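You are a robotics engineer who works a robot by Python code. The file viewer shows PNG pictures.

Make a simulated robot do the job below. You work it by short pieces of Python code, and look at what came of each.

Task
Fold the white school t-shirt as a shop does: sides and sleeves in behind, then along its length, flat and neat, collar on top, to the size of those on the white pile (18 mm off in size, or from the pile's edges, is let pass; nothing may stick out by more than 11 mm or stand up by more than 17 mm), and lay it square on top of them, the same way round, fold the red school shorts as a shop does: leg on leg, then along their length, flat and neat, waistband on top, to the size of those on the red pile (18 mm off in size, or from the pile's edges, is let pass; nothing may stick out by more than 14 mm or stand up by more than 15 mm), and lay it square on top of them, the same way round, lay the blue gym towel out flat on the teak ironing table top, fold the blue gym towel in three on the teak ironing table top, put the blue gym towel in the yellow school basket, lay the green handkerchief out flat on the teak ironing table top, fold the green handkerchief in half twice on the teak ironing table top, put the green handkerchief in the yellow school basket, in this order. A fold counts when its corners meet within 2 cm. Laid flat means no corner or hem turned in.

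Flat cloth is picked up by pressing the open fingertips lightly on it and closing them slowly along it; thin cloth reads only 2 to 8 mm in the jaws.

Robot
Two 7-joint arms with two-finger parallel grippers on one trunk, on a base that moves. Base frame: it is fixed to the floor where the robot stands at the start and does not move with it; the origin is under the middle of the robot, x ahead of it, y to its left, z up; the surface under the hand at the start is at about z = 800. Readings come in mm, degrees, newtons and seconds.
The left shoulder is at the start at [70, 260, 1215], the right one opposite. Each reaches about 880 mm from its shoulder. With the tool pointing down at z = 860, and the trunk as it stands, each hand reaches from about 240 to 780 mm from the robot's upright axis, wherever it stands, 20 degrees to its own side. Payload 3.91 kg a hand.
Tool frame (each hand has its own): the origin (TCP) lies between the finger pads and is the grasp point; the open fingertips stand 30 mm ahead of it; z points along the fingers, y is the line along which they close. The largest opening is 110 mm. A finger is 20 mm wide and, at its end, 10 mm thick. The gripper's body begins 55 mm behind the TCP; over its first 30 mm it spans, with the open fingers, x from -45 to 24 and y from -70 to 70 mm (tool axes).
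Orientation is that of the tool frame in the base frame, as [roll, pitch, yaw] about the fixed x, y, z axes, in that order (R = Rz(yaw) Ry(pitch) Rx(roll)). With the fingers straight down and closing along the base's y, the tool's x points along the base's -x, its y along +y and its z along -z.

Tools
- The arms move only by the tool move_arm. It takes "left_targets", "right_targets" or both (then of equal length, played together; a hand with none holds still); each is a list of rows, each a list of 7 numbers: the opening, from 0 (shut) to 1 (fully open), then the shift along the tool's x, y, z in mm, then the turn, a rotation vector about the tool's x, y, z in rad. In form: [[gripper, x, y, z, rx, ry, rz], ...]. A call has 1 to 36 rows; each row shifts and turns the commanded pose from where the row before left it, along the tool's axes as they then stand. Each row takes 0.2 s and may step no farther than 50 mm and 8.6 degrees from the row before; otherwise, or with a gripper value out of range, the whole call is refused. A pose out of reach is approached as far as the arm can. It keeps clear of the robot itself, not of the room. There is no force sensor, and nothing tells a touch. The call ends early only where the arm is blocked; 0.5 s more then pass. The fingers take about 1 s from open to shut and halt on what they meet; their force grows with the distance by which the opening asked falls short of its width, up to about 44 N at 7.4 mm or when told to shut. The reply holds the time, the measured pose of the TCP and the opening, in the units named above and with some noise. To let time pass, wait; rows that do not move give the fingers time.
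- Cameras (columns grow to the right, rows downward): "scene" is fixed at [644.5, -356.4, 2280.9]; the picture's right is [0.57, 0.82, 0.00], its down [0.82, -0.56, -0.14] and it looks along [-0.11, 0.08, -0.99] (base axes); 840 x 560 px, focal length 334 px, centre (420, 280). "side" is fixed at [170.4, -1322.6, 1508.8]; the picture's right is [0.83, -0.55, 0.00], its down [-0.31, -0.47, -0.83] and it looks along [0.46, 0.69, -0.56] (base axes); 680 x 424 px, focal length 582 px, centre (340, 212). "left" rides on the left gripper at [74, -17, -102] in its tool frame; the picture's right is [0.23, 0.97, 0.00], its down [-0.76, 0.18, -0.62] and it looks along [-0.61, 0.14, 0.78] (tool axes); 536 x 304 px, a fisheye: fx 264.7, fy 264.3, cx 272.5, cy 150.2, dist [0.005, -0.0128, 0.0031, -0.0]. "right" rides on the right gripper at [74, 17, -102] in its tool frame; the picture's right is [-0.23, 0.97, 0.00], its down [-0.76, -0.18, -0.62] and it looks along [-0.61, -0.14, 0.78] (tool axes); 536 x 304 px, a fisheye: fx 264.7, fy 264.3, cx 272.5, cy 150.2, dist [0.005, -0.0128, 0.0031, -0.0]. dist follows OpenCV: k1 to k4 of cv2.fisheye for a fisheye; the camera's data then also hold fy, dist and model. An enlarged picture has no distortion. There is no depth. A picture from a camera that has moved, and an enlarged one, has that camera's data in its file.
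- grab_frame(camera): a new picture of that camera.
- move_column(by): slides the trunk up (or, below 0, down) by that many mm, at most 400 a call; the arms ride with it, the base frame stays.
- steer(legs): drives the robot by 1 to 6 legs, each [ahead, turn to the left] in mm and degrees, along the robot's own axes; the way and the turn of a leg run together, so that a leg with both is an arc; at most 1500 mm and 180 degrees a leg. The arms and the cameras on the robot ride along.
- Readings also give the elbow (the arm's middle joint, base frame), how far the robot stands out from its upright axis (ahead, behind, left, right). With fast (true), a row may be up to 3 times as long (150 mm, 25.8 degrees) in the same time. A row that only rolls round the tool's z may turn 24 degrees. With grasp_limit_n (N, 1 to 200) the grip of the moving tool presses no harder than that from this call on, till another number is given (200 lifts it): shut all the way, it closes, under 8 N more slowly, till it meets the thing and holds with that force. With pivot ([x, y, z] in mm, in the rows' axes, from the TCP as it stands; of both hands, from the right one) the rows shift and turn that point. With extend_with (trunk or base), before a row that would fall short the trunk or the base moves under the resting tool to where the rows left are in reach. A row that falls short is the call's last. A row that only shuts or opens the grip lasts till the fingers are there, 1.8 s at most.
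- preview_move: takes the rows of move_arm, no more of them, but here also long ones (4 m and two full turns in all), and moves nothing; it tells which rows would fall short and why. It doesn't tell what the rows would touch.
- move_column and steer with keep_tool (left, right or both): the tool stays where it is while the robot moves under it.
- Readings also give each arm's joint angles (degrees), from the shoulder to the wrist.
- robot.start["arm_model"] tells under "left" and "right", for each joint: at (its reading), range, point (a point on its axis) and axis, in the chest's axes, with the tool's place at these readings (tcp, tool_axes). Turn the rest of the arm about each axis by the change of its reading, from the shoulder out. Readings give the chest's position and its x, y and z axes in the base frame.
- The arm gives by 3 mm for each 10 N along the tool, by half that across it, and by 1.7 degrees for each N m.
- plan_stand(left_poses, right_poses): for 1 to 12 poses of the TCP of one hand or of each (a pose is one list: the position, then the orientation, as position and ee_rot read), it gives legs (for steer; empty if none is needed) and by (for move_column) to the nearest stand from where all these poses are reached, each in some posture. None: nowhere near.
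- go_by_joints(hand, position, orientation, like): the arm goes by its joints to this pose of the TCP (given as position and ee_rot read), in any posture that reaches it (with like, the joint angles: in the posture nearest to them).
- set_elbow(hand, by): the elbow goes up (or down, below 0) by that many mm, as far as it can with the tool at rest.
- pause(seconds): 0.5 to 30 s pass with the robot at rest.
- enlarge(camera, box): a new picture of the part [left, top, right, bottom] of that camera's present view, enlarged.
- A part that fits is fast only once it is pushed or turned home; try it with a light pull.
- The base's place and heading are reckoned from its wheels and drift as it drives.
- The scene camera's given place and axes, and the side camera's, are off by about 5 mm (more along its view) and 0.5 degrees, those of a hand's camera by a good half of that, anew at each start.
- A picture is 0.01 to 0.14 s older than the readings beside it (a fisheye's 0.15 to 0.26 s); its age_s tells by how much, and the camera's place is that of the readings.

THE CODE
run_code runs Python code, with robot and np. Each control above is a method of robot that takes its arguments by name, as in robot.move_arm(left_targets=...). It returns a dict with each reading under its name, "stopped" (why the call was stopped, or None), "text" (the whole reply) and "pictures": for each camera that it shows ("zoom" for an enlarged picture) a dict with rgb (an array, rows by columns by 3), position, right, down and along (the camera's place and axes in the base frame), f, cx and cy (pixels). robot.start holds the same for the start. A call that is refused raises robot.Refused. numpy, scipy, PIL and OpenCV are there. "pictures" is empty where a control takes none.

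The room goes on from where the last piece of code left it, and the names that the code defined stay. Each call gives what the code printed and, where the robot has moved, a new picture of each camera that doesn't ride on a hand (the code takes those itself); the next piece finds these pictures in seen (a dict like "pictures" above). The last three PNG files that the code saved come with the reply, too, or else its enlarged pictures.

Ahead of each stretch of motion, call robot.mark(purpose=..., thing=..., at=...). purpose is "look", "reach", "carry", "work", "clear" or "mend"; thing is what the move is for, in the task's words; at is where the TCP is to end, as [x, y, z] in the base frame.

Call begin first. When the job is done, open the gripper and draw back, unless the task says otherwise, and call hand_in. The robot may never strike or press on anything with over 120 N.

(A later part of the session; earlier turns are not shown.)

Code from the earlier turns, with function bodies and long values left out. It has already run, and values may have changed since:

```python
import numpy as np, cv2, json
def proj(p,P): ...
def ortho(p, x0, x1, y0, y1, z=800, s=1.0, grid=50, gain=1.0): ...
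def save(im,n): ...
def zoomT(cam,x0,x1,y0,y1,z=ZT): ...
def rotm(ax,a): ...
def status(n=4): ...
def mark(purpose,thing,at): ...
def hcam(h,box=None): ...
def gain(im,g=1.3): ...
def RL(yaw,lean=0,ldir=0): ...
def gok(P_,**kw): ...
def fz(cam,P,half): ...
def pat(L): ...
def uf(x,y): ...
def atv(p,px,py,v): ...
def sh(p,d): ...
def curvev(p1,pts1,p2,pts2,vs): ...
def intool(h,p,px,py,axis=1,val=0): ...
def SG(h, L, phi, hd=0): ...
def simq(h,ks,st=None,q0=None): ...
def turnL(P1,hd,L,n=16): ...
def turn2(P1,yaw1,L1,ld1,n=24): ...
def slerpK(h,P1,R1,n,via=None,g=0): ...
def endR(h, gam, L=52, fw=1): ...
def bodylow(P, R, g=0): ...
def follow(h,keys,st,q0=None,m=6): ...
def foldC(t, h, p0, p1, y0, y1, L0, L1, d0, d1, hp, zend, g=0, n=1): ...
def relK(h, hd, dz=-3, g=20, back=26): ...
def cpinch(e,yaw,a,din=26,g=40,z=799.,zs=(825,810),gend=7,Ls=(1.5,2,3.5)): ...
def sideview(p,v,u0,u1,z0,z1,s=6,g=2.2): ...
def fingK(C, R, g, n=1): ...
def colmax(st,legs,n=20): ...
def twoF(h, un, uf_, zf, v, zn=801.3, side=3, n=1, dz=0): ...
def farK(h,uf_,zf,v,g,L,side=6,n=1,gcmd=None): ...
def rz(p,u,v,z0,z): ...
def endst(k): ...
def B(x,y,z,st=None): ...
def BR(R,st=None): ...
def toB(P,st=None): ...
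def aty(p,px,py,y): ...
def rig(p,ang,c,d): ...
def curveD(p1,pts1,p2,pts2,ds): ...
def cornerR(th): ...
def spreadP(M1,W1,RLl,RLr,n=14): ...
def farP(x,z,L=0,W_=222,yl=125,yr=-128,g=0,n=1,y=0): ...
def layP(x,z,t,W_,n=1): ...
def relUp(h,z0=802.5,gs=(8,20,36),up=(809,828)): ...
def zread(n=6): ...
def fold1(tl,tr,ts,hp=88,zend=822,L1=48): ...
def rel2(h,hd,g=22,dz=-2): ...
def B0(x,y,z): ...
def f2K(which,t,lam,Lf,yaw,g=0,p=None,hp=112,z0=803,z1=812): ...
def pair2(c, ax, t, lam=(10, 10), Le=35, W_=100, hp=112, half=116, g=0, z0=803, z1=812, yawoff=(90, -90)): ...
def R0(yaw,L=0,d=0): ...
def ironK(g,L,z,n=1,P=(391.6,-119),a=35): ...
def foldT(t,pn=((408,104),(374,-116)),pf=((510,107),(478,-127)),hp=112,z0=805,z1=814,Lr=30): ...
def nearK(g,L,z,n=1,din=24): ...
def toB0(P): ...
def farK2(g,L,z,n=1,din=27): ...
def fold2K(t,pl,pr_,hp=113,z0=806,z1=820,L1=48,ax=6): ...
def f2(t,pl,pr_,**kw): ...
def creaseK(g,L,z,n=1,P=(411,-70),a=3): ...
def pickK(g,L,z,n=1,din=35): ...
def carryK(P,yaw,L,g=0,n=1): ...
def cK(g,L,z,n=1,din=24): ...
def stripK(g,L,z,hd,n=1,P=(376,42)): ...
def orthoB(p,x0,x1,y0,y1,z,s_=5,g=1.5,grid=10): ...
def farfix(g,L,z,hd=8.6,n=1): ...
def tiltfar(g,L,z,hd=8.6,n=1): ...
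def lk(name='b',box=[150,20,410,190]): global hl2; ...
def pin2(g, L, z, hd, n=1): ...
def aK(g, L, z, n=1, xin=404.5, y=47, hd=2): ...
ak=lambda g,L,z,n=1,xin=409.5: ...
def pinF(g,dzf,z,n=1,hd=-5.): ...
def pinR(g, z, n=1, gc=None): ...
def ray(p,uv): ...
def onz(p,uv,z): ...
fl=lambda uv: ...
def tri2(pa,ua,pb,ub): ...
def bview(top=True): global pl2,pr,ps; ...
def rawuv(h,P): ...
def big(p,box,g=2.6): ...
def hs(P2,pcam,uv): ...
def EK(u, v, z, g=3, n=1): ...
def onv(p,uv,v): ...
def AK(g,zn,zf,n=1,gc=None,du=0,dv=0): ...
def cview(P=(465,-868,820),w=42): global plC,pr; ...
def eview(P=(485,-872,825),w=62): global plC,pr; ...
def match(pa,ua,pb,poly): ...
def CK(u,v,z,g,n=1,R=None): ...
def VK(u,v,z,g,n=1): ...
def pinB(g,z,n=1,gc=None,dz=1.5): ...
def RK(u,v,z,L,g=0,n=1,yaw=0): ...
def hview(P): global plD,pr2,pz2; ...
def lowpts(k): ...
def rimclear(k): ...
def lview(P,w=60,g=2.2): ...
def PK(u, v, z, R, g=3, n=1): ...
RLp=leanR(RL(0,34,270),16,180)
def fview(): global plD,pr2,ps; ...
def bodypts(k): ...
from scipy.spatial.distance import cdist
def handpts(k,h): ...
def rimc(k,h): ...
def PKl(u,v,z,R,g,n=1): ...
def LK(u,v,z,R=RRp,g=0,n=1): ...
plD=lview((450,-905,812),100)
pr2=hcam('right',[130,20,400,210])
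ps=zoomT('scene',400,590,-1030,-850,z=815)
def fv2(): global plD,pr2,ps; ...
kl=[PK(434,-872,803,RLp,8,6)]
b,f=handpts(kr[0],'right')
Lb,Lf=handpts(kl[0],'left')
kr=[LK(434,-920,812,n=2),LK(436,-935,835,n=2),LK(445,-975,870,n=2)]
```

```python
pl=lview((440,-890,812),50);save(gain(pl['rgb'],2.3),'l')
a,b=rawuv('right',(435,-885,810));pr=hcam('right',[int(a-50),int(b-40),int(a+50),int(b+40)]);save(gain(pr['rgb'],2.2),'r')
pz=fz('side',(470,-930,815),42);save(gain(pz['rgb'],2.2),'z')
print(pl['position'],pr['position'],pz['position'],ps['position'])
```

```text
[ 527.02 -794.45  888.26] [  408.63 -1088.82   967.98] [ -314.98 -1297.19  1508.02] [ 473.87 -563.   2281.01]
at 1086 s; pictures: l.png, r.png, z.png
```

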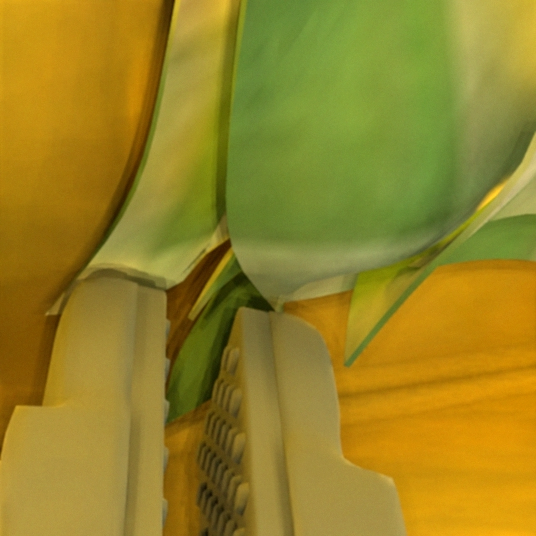

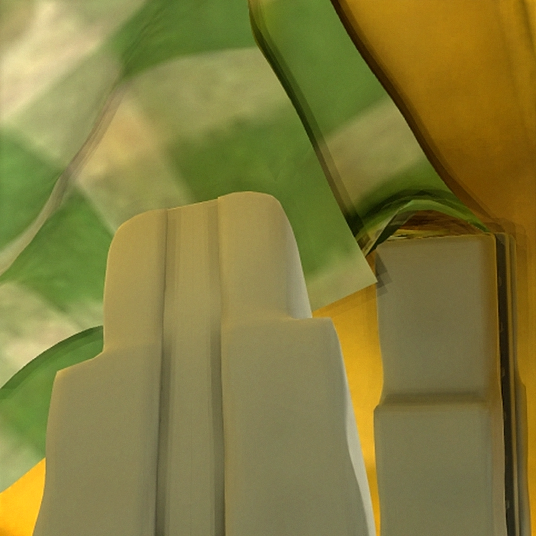

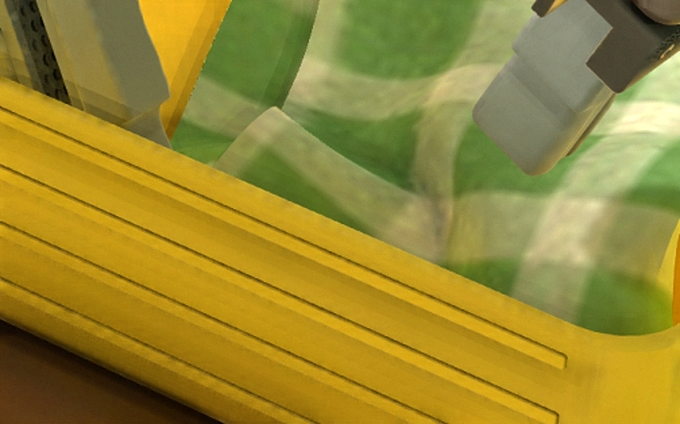

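```python
print('C',tri2(pl,(347,366),pr,(377,281)))
print('D',onz(pl,(46,315),806))
print('A?',onz(pl,(165,422),806),onz(pl,(165,422),810))
print('B?',onz(pl,(188,320),808),onz(pl,(188,320),812))
print('Dhem',onz(pl,(170,287),807),onz(pl,(228,238),807))
print('ridge',onz(pz,(277,107),830),onz(pz,(277,107),840))
```

```text
C (array([ 439.7, -893.8,  824.6]), 0.1)
D [ 432. -868.  806.]
A? [ 408. -894.  806.] [ 414. -889.  810.]
B? [ 430. -886.  808.] [ 435. -882.  812.]
Dhem [ 435. -882.  807.] [ 442. -887.  807.]
ridge [ 480. -906.  830.] [ 468. -912.  840.]
at 1086 s; pictures: none, as the robot has not moved
```

```python
kl=[PK(434,-869,807,RLp,8,2),PK(437,-858,818,RLp,6,2),PK(447,-845,842,RLp,0,2)]
print([rimc(k,'left') for k in kl],simq('left',kl))
mark('clear','green handkerchief',(447,-845,842))
r=gok({'left':kl});status();fv2()
```

```text
[9.9, 12.8, 25.6] [(True, [73, -19, -113, 77, -32, -6, 16]), (True, [75, -16, -112, 81, -33, -7, 17]), (True, [78, -13, -110, 86, -35, -7, 19])]
left tcp [ 445.7 -836.4  871. ] err [-0.9 -0.7 -2.2] rerr 0.4 gap 0.1 q [  77  -13 -110   86  -35   -7   18] elb [ 572. -476. 1158.]
right tcp [ 445.9 -979.6  900.7] err [ 1.5 -1.2 -0.4] rerr 0.2 gap 0.1 q [  89   74 -112  119  -54    6   43] elb [  237. -1188.  1236.]
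t 1088.6 stand [ 136.7 -547.4   -9.7 1249. ]
at 1089 s; pictures: scene, side, o.png, r.png, s.png
```

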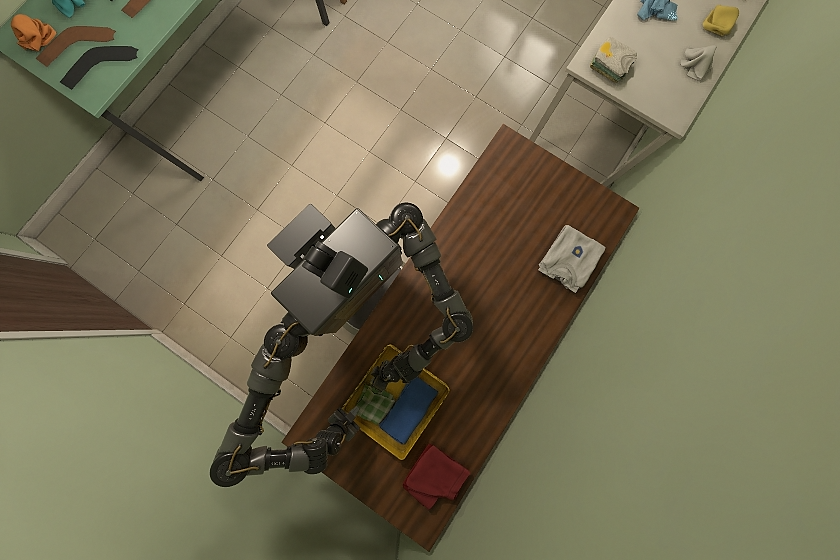

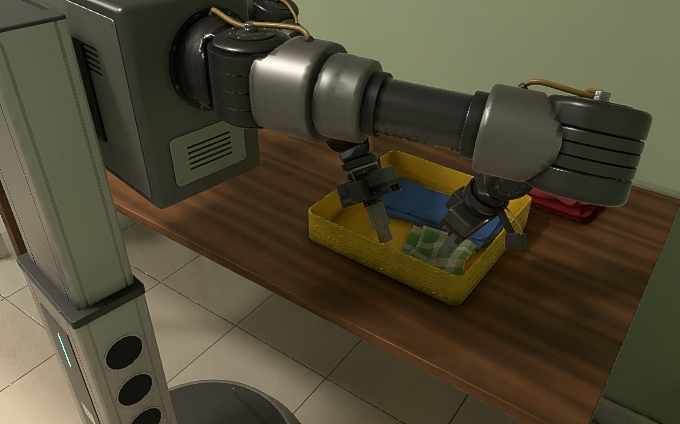

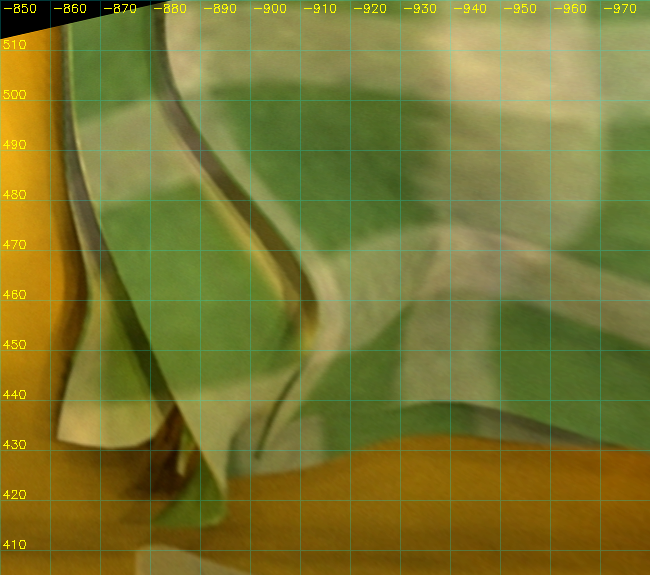

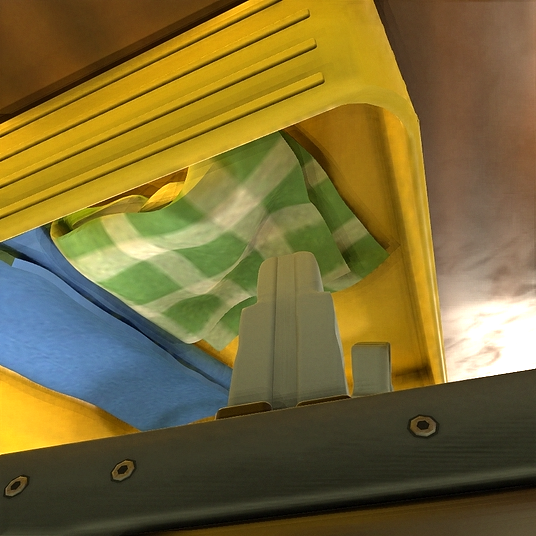

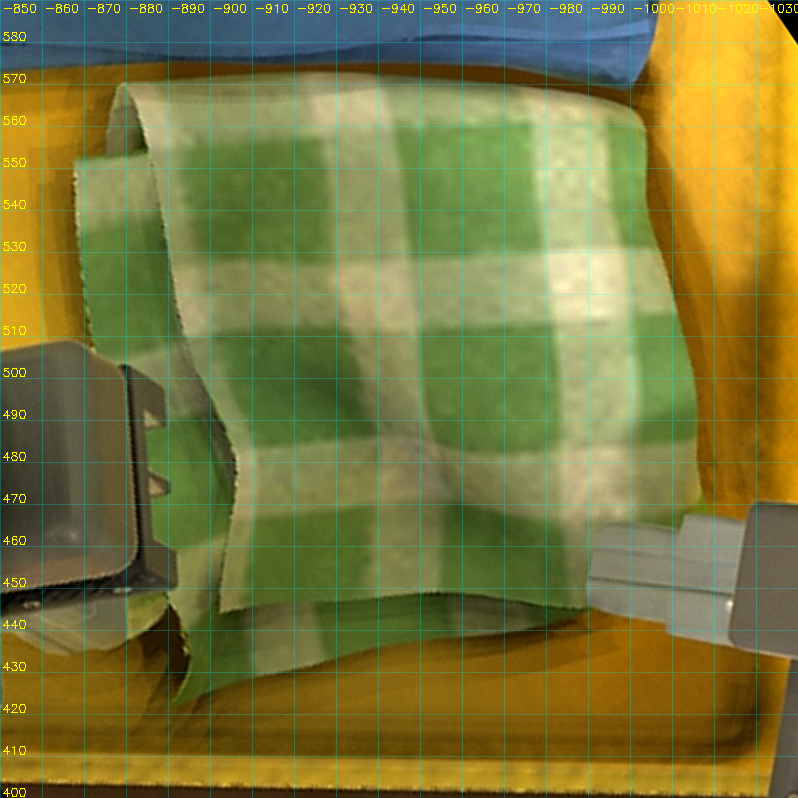

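```python
pl=lview((440,-882,812),42);save(gain(pl['rgb'],2.3),'l')
a,b=rawuv('right',(435,-885,810));pr=hcam('right',[int(a-45),int(b-40),int(a+45),int(b+40)]);save(gain(pr['rgb'],2.2),'r')
pz=fz('side',(480,-930,815),42);save(gain(pz['rgb'],2.2),'z')
```

```text
at 1089 s; pictures: l.png, r.png, z.png
```

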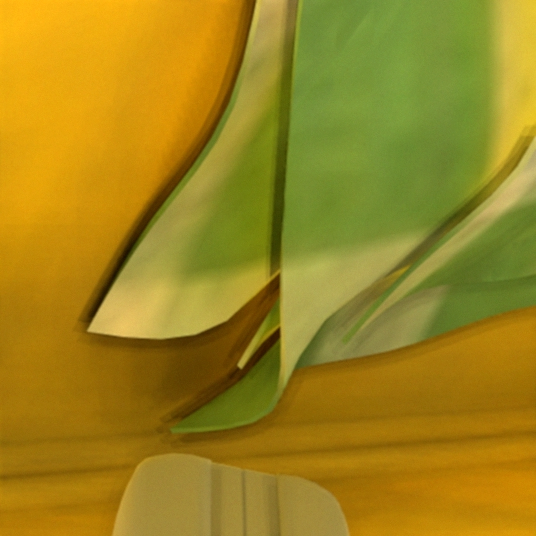

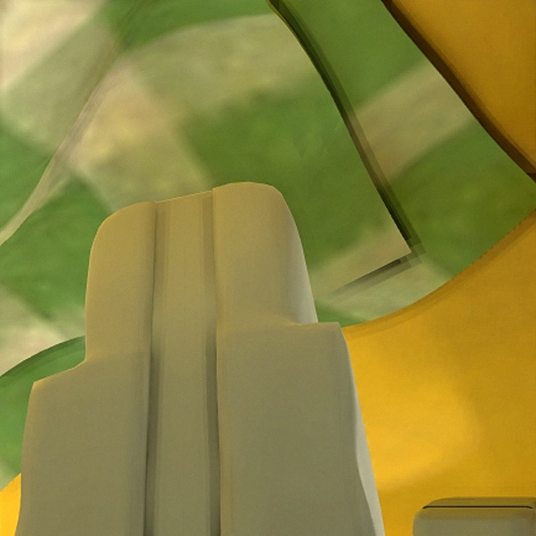

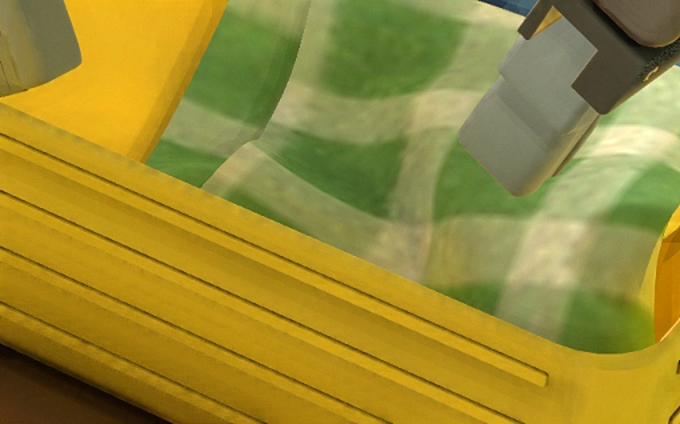

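```python
print('C',tri2(pl,(343,345),pr,(412,252)))
print('D',onz(pl,(88,331),806),onz(pl,(88,331),808))
print('A',onz(pl,(172,431),806),onz(pl,(172,431),809))
print('B',onz(pl,(240,367),807),onz(pl,(240,367),812))
print('Cridge',tri2(pl,(530,140),pz,(257,140)),onz(pz,(257,140),828))
print(proj(pr,[[416,-878,807]]))
```

```text
C (array([ 438.1, -889.1,  817.2]), 0.6)
D [ 431. -862.  806.] [ 433. -861.  808.]
A [ 414. -881.  806.] [ 417. -878.  809.]
B [ 425. -886.  807.] [ 430. -881.  812.]
Cridge (array([ 473.3, -900.5,  824.1]), 16.5) [ 478. -906.  828.]
[[548.35 201.51]]
at 1089 s; pictures: none, as the robot has not moved
```

```python
def Rzd(a): return rotm([0,0,1],np.radians(a))
for a in(0,-6,-12):
    R=Rzd(a)@RLp
    kl=[PK(436,-865,803,R,8),PK(429,-865,803,R,8)]
    k=LK(433,-910,802);b,f=handpts(k,'right');Lb,Lf=handpts(kl[1],'left')
    print(a,[rimc(x,'left') for x in kl],simq('left',kl),cdist(np.vstack([b,f]),Lb).min().round(),cdist(f,Lf).min().round(),rimc(k,'right'))
print(rimc(LK(430,-927,802),'right'))
```

```text
0 [11.9, 4.9] [(True, [73, -18, -113, 78, -32, -6, 15]), (True, [73, -18, -113, 79, -33, -7, 15])] 17.0 8.0 5.9
-6 [14.8, 7.8] [(True, [74, -18, -114, 75, -33, 0, 10]), (True, [73, -19, -114, 76, -33, -1, 11])] 18.0 8.0 5.9
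-12 [14.6, 7.6] [(True, [75, -20, -115, 72, -33, 6, 5]), (True, [74, -20, -115, 73, -33, 5, 6])] 16.0 7.0 5.9
4.9
at 1089 s; pictures: none, as the robot has not moved
```

```python
RLq=Rzd(-6)@RLp
kl=[PK(440,-856,826,RLq,6,2),PK(436,-864,811,RLq,8,2)]
kr=[LK(435,-945,845,n=2),LK(431,-929,826,n=2)]
mark('mend','green handkerchief',(436,-865,803))
r=gok({'left':kl,'right':kr});status()
pl=lview((440,-882,812),42);save(gain(pl['rgb'],2.3),'l')
save(ortho(lview((450,-895,812),90),405,500,-960,-845,z=807,s=5.5,grid=10,gain=2.2),'o')
ps=zoomT('scene',400,590,-1030,-850,z=815);save(ortho(ps,400,590,-1040,-850,z=808,s=4.2,grid=10,gain=1.8),'s')
```

```text
left tcp [ 434.8 -858.5  840.7] err [-2.  -0.4 -3.7] rerr 0.3 gap 8.2 q [  74  -18 -113   76  -33    0   10] elb [ 553. -504. 1142.]
right tcp [ 429.5 -933.9  859.3] err [-0.9 -1.5  2.2] rerr 0.2 gap 0.1 q [  81   69 -114  123  -46   -4   46] elb [  259. -1179.  1211.]
t 1090.2 stand [ 136.8 -547.5   -9.7 1249. ]
at 1090 s; pictures: scene, side, l.png, o.png, s.png
```

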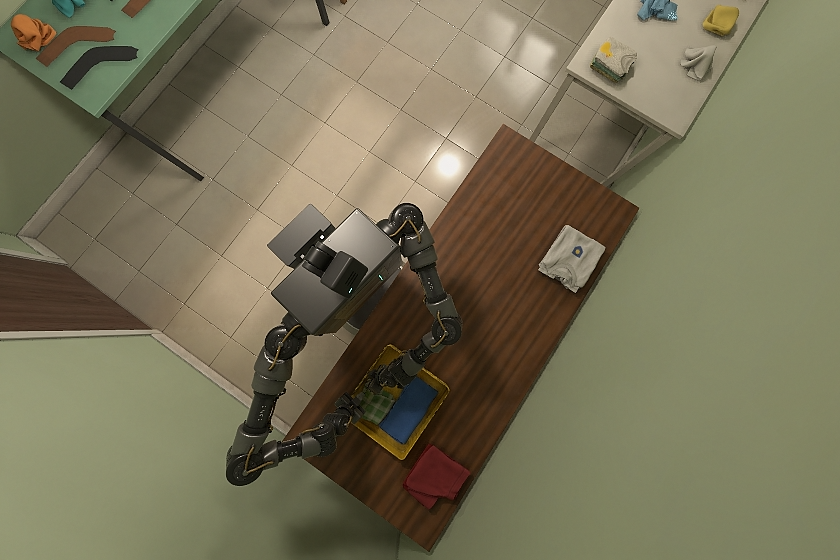

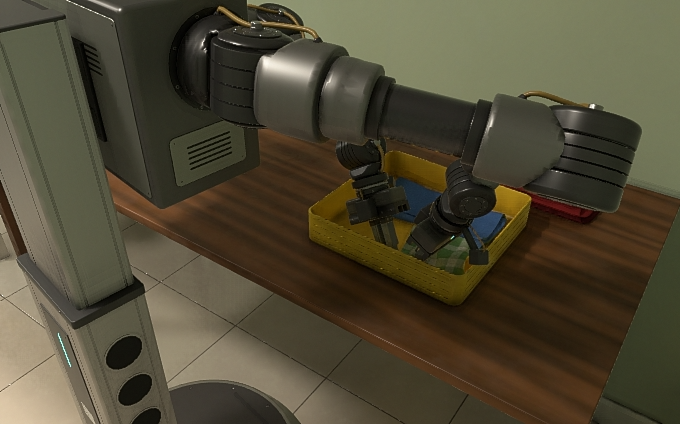

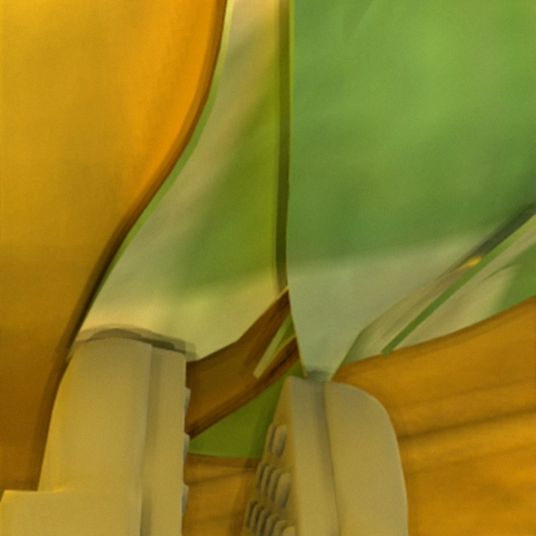

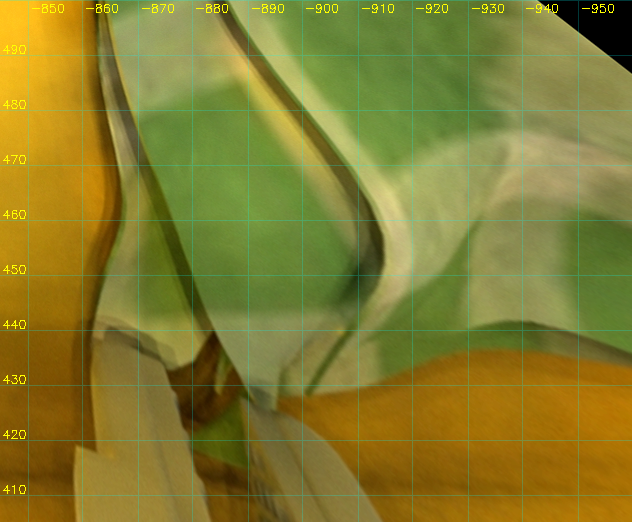

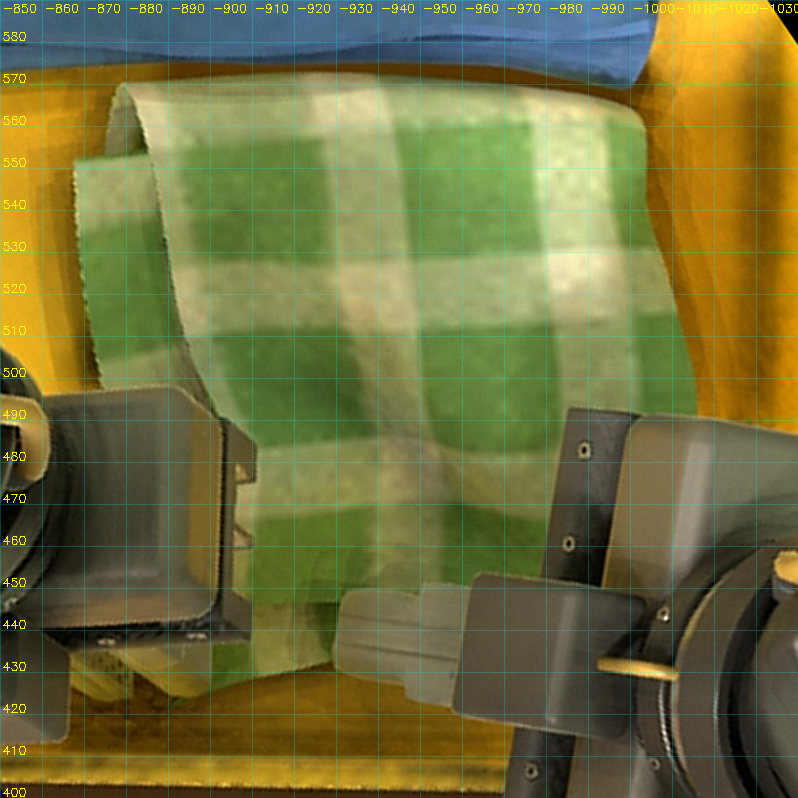

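```python
kl=[PK(436,-864.5,807,RLq,14,2),PK(436,-864.5,803,RLq,15,2)]
kr=[LK(431,-935,811,n=2),LK(431,-935,802,n=2)]
r=gok({'left':kl,'right':kr});status()
kl=[PK(431,-865.5,803,RLq,15,6)];kr=[LK(432,-918,802,n=6)]
b,f=handpts(kr[0],'right');Lb,Lf=handpts(kl[0],'left');print(cdist(np.vstack([b,f]),Lb).min().round(),cdist(f,Lf).min().round())
r=gok({'left':kl,'right':kr});status()
def fv3():
    global pl,pr,ps
    pl=lview((440,-882,812),46);save(gain(pl['rgb'],2.3),'l')
    a,b=rawuv('right',(445,-895,810));pr=hcam('right',[int(a-80),int(max(0,b-90)),int(a+80),int(b+50)]);save(gain(pr['rgb'],2.2),'r')
    ps=zoomT('scene',400,590,-1030,-850,z=815);save(ortho(ps,400,590,-1040,-850,z=808,s=4.2,grid=10,gain=1.8),'s')
fv3()
```

```text
left tcp [ 436.7 -859.8  839.2] err [-0.4  1.7  0.9] rerr 0.2 gap 13.8 q [  74  -19 -114   74  -32    1   11] elb [ 551. -506. 1140.]
right tcp [ 428.9 -938.2  837.2] err [-1.5  0.1  4.1] rerr 0.4 gap 0.1 q [  80   68 -117  119  -42   -4   43] elb [  268. -1177.  1204.]
t 1091.3 stand [ 135.9 -544.3   -9.7 1250.2]
21.0 11.0
left tcp [ 436.3 -859.9  839.2] err [4.2 2.6 0.9] rerr 0.5 gap 13.8 q [  74  -19 -114   75  -32    0   11] elb [ 547. -506. 1146.]
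right tcp [ 431.7 -923.5  837.4] err [ 0.3 -2.1  4.3] rerr 0.4 gap 0.1 q [  79   66 -117  121  -41   -6   46] elb [  275. -1174.  1204.]
t 1092.8 stand [ 135.8 -546.1   -9.7 1249.6]
at 1093 s; pictures: scene, side, l.png, r.png, s.png
```

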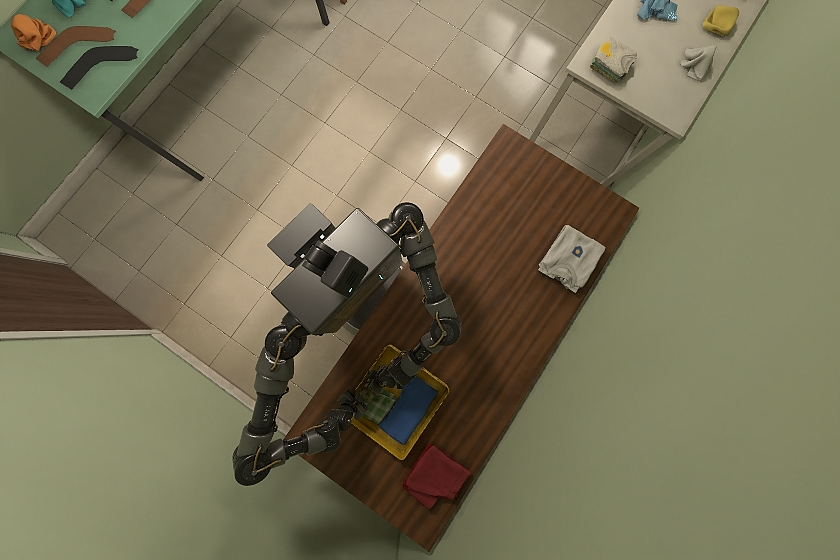

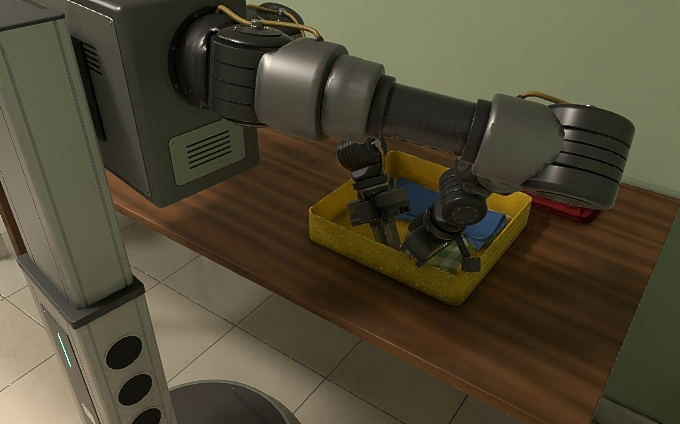

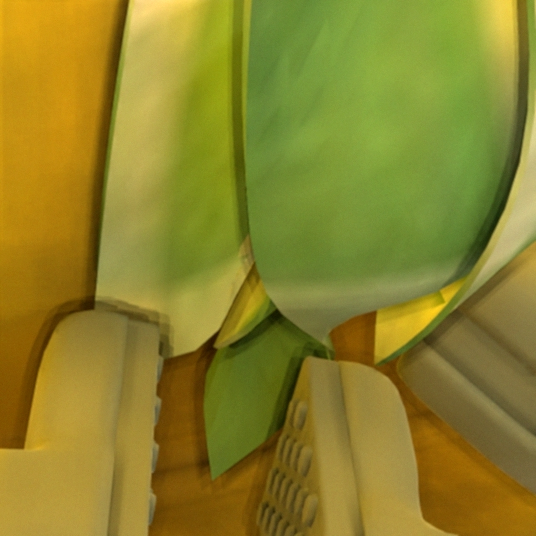

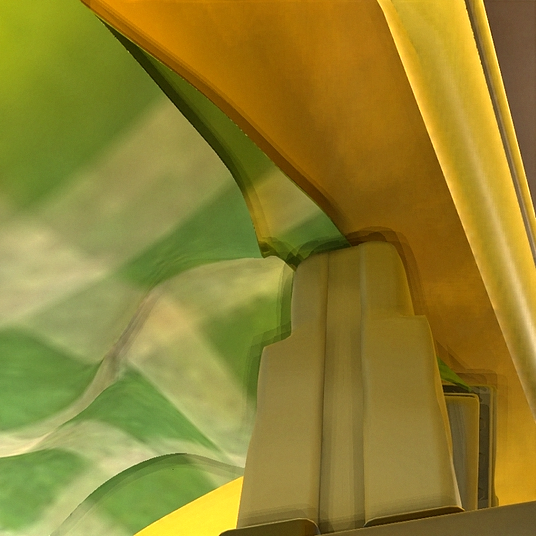

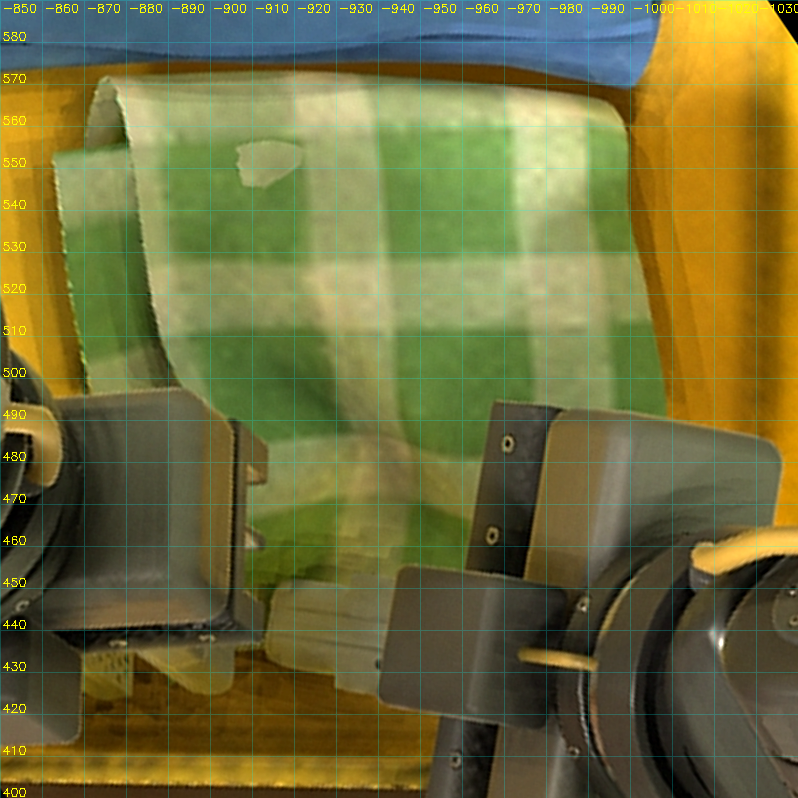

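```python
kr=[LK(432,-921,812,n=2),LK(438,-932,836,n=2)]
mark('clear','green handkerchief',(438,-932,836))
r=gok({'right':kr});status();fv3()
save(ortho(lview((450,-895,812),90),405,500,-960,-845,z=807,s=5.5,grid=10,gain=2.2),'o')
```

```text
left tcp [ 434.3 -861.9  838.8] err [2.2 0.6 0.5] rerr 0.2 gap 13.8 q [  74  -19 -114   75  -32    0   11] elb [ 552. -508. 1143.]
right tcp [ 439.  -936.5  869.9] err [ 1.6 -1.1  2.8] rerr 0.2 gap 0.1 q [  84   68 -115  122  -47   -3   47] elb [  262. -1181.  1217.]
t 1094.1 stand [ 135.9 -546.7   -9.7 1249.6]
at 1094 s; pictures: scene, side, r.png, s.png, o.png
```

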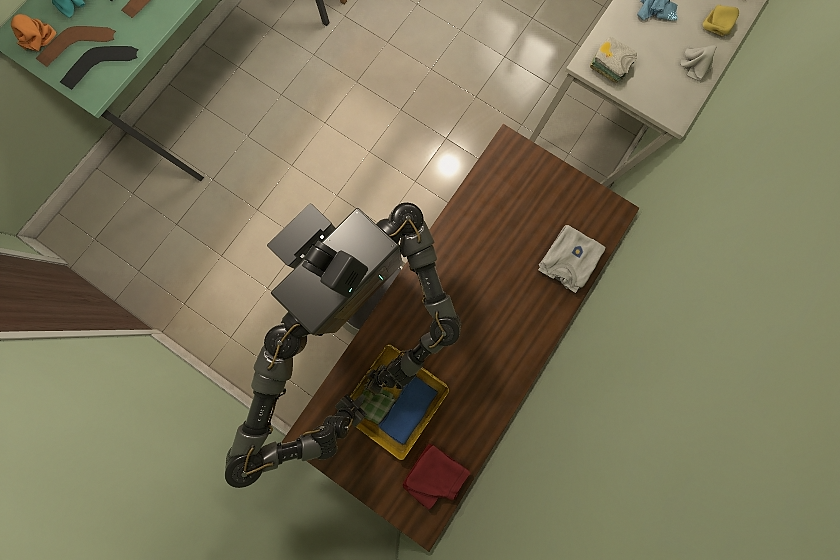

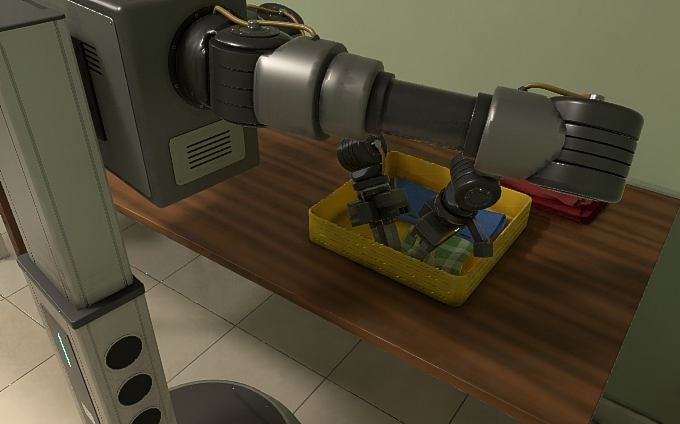

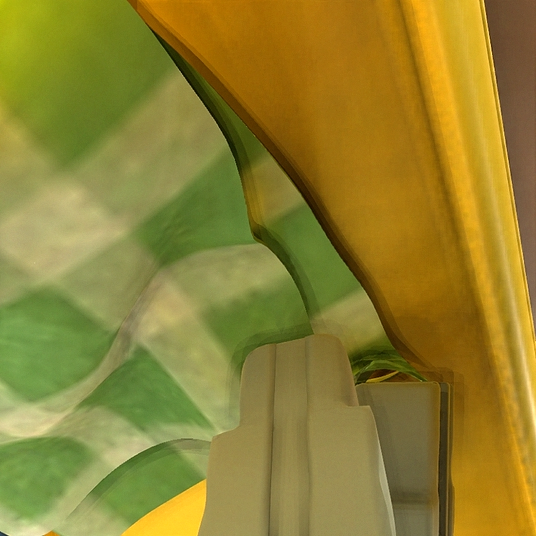

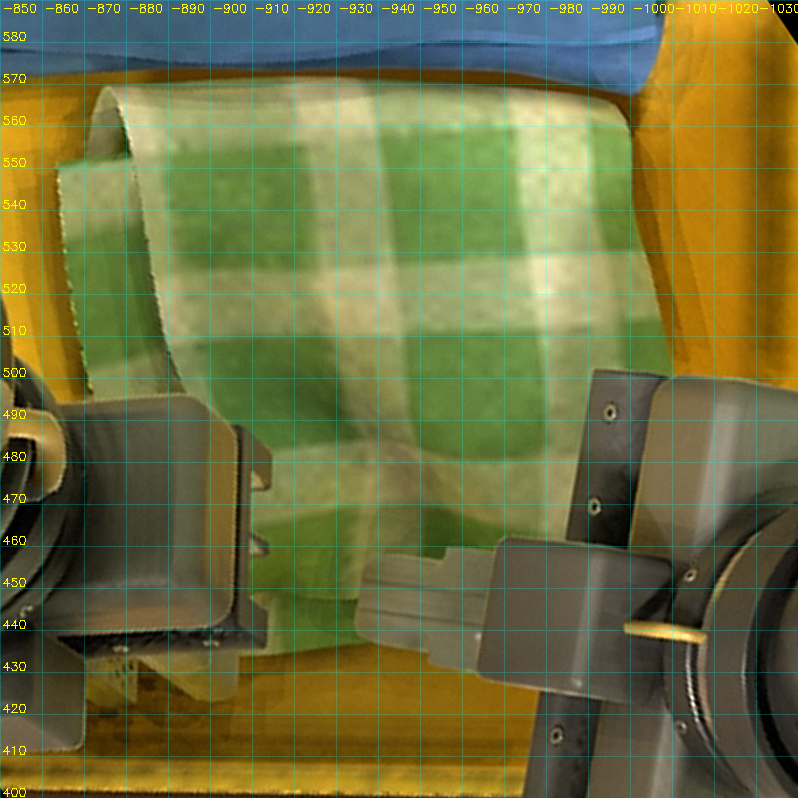

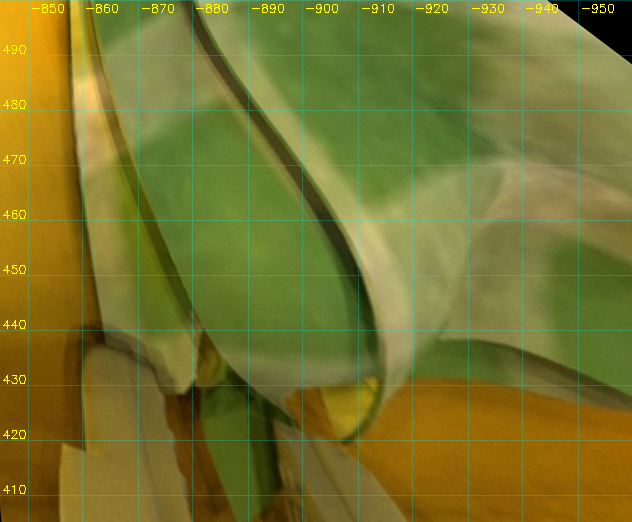

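```python
save(gain(pl['rgb'],2.3),'l0')
kl=[PK(434,-864,808,RLq,15,2),PK(437,-853,819,RLq,15,2),PK(446,-843,840,RLq,0,2)]
print([rimc(k,'left') for k in kl])
mark('clear','green handkerchief',(446,-843,840))
r=gok({'left':kl});status()
pl=lview((440,-880,812),42);save(gain(pl['rgb'],2.3),'l')
ps=zoomT('scene',400,590,-1030,-850,z=815);save(ortho(ps,400,590,-1040,-850,z=808,s=4.2,grid=10,gain=1.8),'s')
```

```text
[12.8, 15.8, 24.8]
left tcp [ 446.3 -834.3  868.6] err [-0.3 -0.6 -2.6] rerr 0.2 gap 0.0 q [  78  -14 -111   83  -34   -1   13] elb [ 574. -478. 1163.]
right tcp [ 439.1 -937.2  869.5] err [ 1.7 -1.8  2.4] rerr 0.1 gap 0.1 q [  84   69 -115  122  -47   -3   47] elb [  262. -1181.  1217.]
t 1095.8 stand [ 136.5 -546.5   -9.7 1250.6]
at 1096 s; pictures: scene, side, l0.png, l.png, s.png
```

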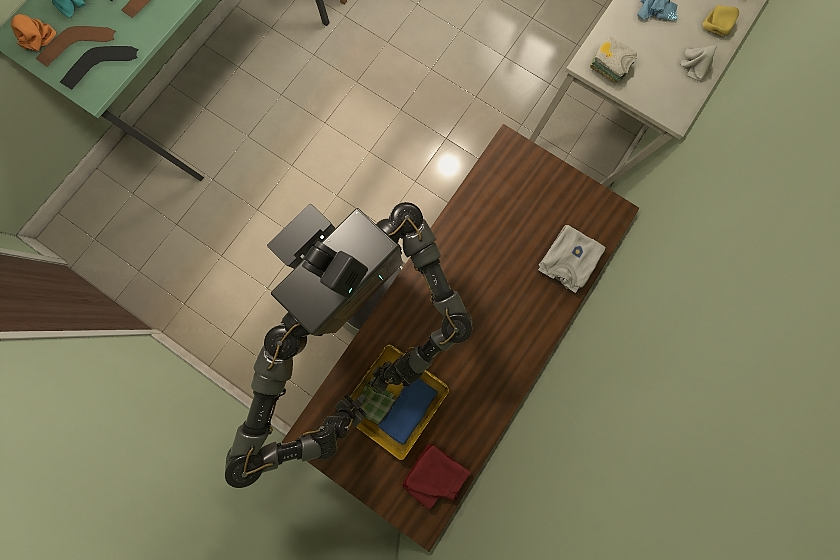

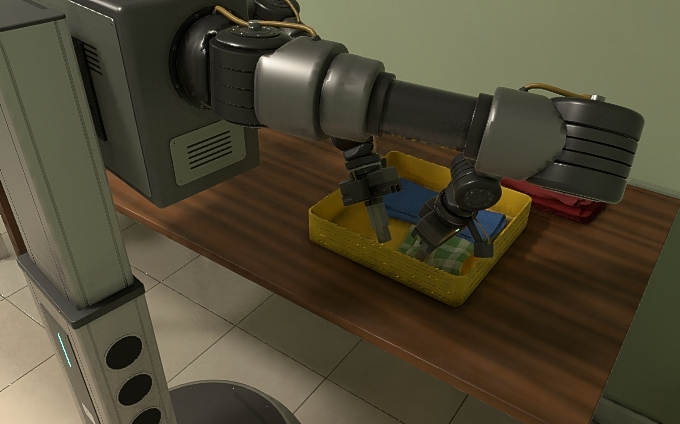

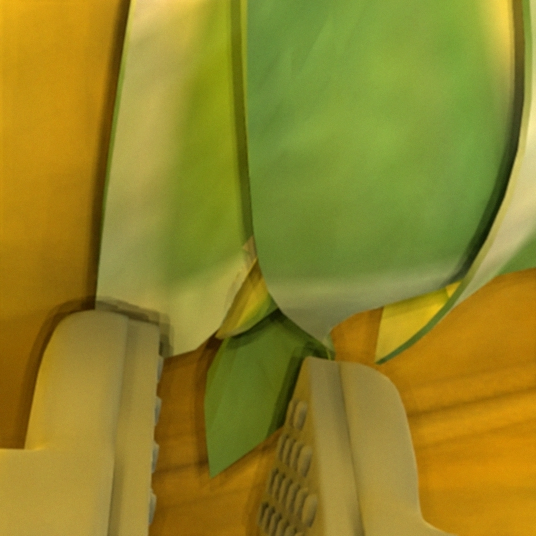

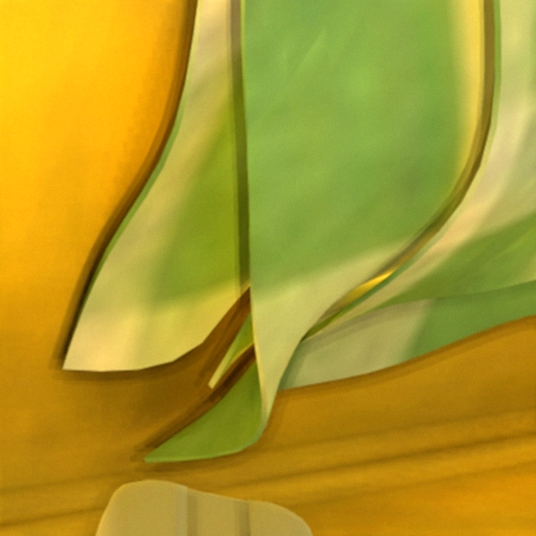

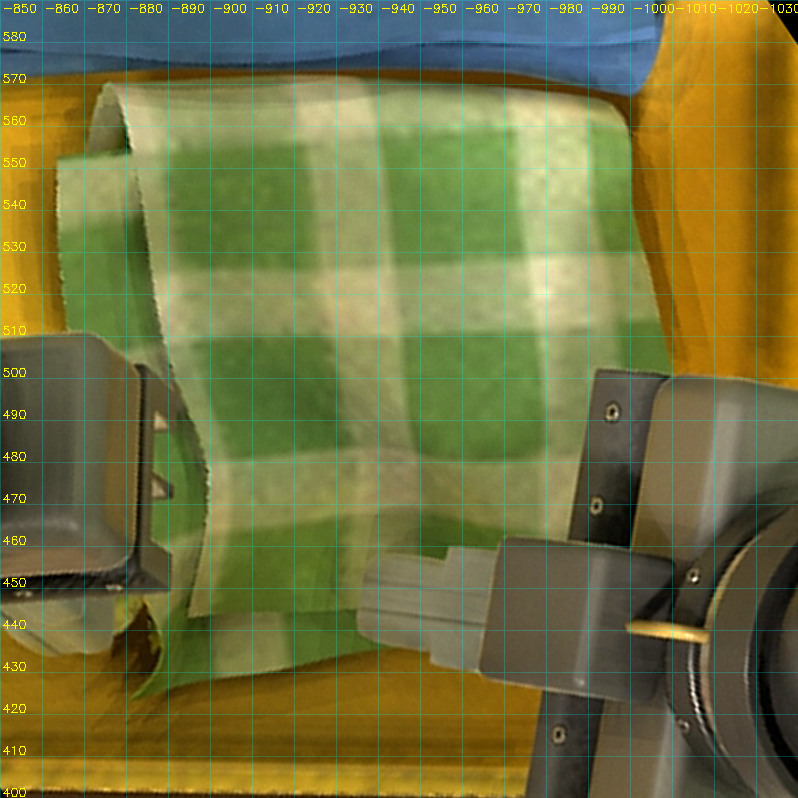

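```python
def sxy(u,v,z=808): return proj(ps,[[u,v,z]])[0]
print('D',onz(pl,(64,369),806),onz(pl,(64,369),808))
print('A',onz(pl,(145,461),806),onz(pl,(145,461),809))
print('B',onz(pl,(211,388),807),onz(pl,(211,388),812))
print('C',[onz(pl,(306,338),z) for z in(812,816,820)])
print('scene A',(423.5-6,-881+10),'C',(443.5-6,-895+10))
a,b=rawuv('right',(435,-880,810));pr=hcam('right',[int(a-60),int(max(0,b-60)),int(a+60),int(b+40)]);save(gain(pr['rgb'],2.2),'r')
save(gain(fz('side',(490,-930,815),50)['rgb'],2.2),'z')
```

```text
D [ 431. -858.  806.] [ 433. -856.  808.]
A [ 413. -874.  806.] [ 416. -871.  809.]
B [ 425. -879.  807.] [ 431. -874.  812.]
C [array([ 436., -885.,  812.]), array([ 440., -881.,  816.]), array([ 445., -877.,  820.])]
scene A (417.5, -871) C (437.5, -885)
at 1096 s; pictures: r.png, z.png
```

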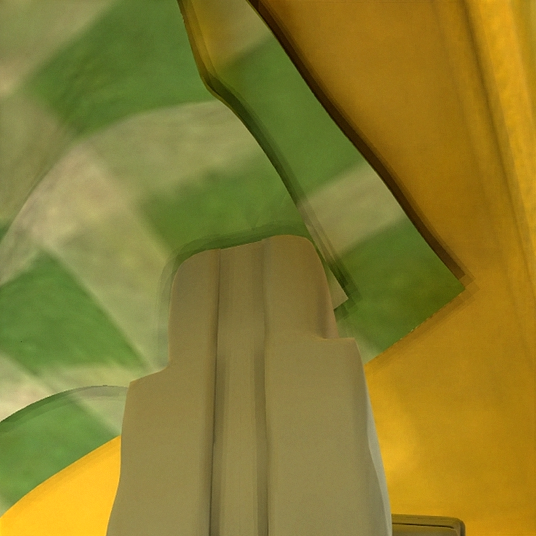

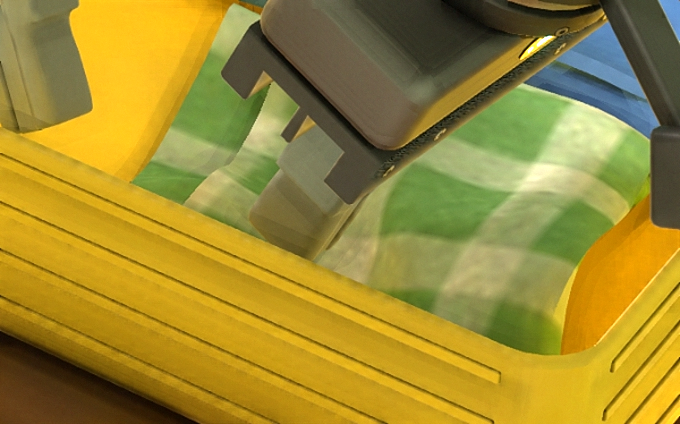

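```python
res=[]
for ul in(505,520,535):
  kl=PK(ul,-857,806.5,RLq,0);Lb,Lf=handpts(kl,'left')
  print(ul,rimc(kl,'left'),simq('left',[kl]),Lb[(Lb[:,0]>560)][:,2].min().round(),Lb[:,2].min().round())
  for yaw in(-130,-120,-110,-100):
    for L in(20,25,30,35):
      for d in(50,65,80,95):
        R=RL(yaw,L,d);sc=[]
        for (u,v) in((450,-900),(441,-886)):
            k=LK(u,v,806.5,R);b,f=handpts(k,'right')
            sc.append((rimc(k,'right'),cdist(np.vstack([b,f]),Lb).min(),cdist(b,Lf).min()))
        sc=np.array(sc).min(0);res.append((round(min(sc[0]*2.2,sc[1],sc[2]),1),ul,yaw,L,d,*sc.round(),round(R[2,1],2)))
res.sort(reverse=True)
for r in [r for r in res if abs(r[-1])<.1][:14]: print([float(a) for a in r])
```

```text
505 39.8 [(True, [76, -16, -114, 67, -32, 10, 5])] 857.0 837.0
520 39.8 [(True, [76, -16, -115, 64, -32, 13, 4])] 854.0 837.0
535 39.8 [(True, [76, -17, -115, 60, -32, 15, 2])] 837.0 837.0
[37.6, 535.0, -110.0, 20.0, 80.0, 17.0, 48.0, 70.0, 0.06]
[37.6, 520.0, -110.0, 20.0, 80.0, 17.0, 41.0, 63.0, 0.06]
[34.5, 535.0, -100.0, 20.0, 95.0, 19.0, 34.0, 56.0, 0.09]
[33.7, 535.0, -130.0, 20.0, 65.0, 15.0, 57.0, 77.0, 0.09]
[33.7, 520.0, -130.0, 20.0, 65.0, 15.0, 46.0, 67.0, 0.09]
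[33.4, 535.0, -100.0, 20.0, 80.0, 15.0, 38.0, 63.0, -0.0]
[33.2, 505.0, -130.0, 20.0, 65.0, 15.0, 33.0, 59.0, 0.09]
[31.0, 520.0, -100.0, 20.0, 95.0, 19.0, 31.0, 54.0, 0.09]
[31.0, 520.0, -100.0, 20.0, 80.0, 15.0, 31.0, 59.0, -0.0]
[30.1, 535.0, -120.0, 20.0, 65.0, 14.0, 58.0, 78.0, 0.03]
[30.1, 520.0, -120.0, 20.0, 65.0, 14.0, 46.0, 67.0, 0.03]
[30.1, 505.0, -120.0, 20.0, 65.0, 14.0, 34.0, 57.0, 0.03]
[29.1, 505.0, -110.0, 20.0, 80.0, 17.0, 29.0, 53.0, 0.06]
[28.3, 505.0, -100.0, 20.0, 80.0, 15.0, 28.0, 56.0, -0.0]
at 1096 s; pictures: none, as the robot has not moved
```

```python
RRq=RL(-106,21,80)
kl=[PK(485,-848,838,RLq,0,2),PK(518,-857,822,RLq,0,2),PK(520,-860,807,RLq,0,3)]
kr=[LK(444,-918,836,RRq,n=2),LK(450,-903,826,RRq,n=2),LK(450,-901,818,RRq,n=3)]
for a,b_ in zip(kl,kr):
    b,f=handpts(b_,'right');Lb,Lf=handpts(a,'left');print(cdist(np.vstack([b,f]),np.vstack([Lb,Lf])).min().round(),rimc(b_,'right'))
mark('mend','green handkerchief',(450,-901,807))
r=gok({'left':kl,'right':kr});status()
def fv4():
    global pl,pr,ps
    pl=lview((450,-882,812),60);save(gain(pl['rgb'],2.3),'l')
    a,b=rawuv('right',(440,-885,810));pr=hcam('right',[int(a-70),int(max(0,b-70)),int(a+70),int(b+50)]);save(gain(pr['rgb'],2.2),'r')
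    ps=zoomT('scene',400,590,-1030,-850,z=815);save(ortho(ps,400,590,-1030,-840,z=808,s=4.2,grid=10,gain=1.8),'s')
fv4()
```

```text
44.0 26.8
41.0 30.5
41.0 26.9
left tcp [ 519.6 -850.   837.5] err [-1.   0.7 -0.7] rerr 0.2 gap 0.0 q [  75  -17 -114   63  -33   13    3] elb [ 557. -496. 1148.]
right tcp [ 451.1 -904.7  849.9] err [ 0.6 -1.2  0.7] rerr 0.2 gap 0.1 q [  80   62 -114  122  -46   -8   58] elb [  304. -1164.  1205.]
t 1097.7 stand [ 136.1 -545.9   -9.7 1250.7]
at 1098 s; pictures: scene, side, l.png, r.png, s.png
```

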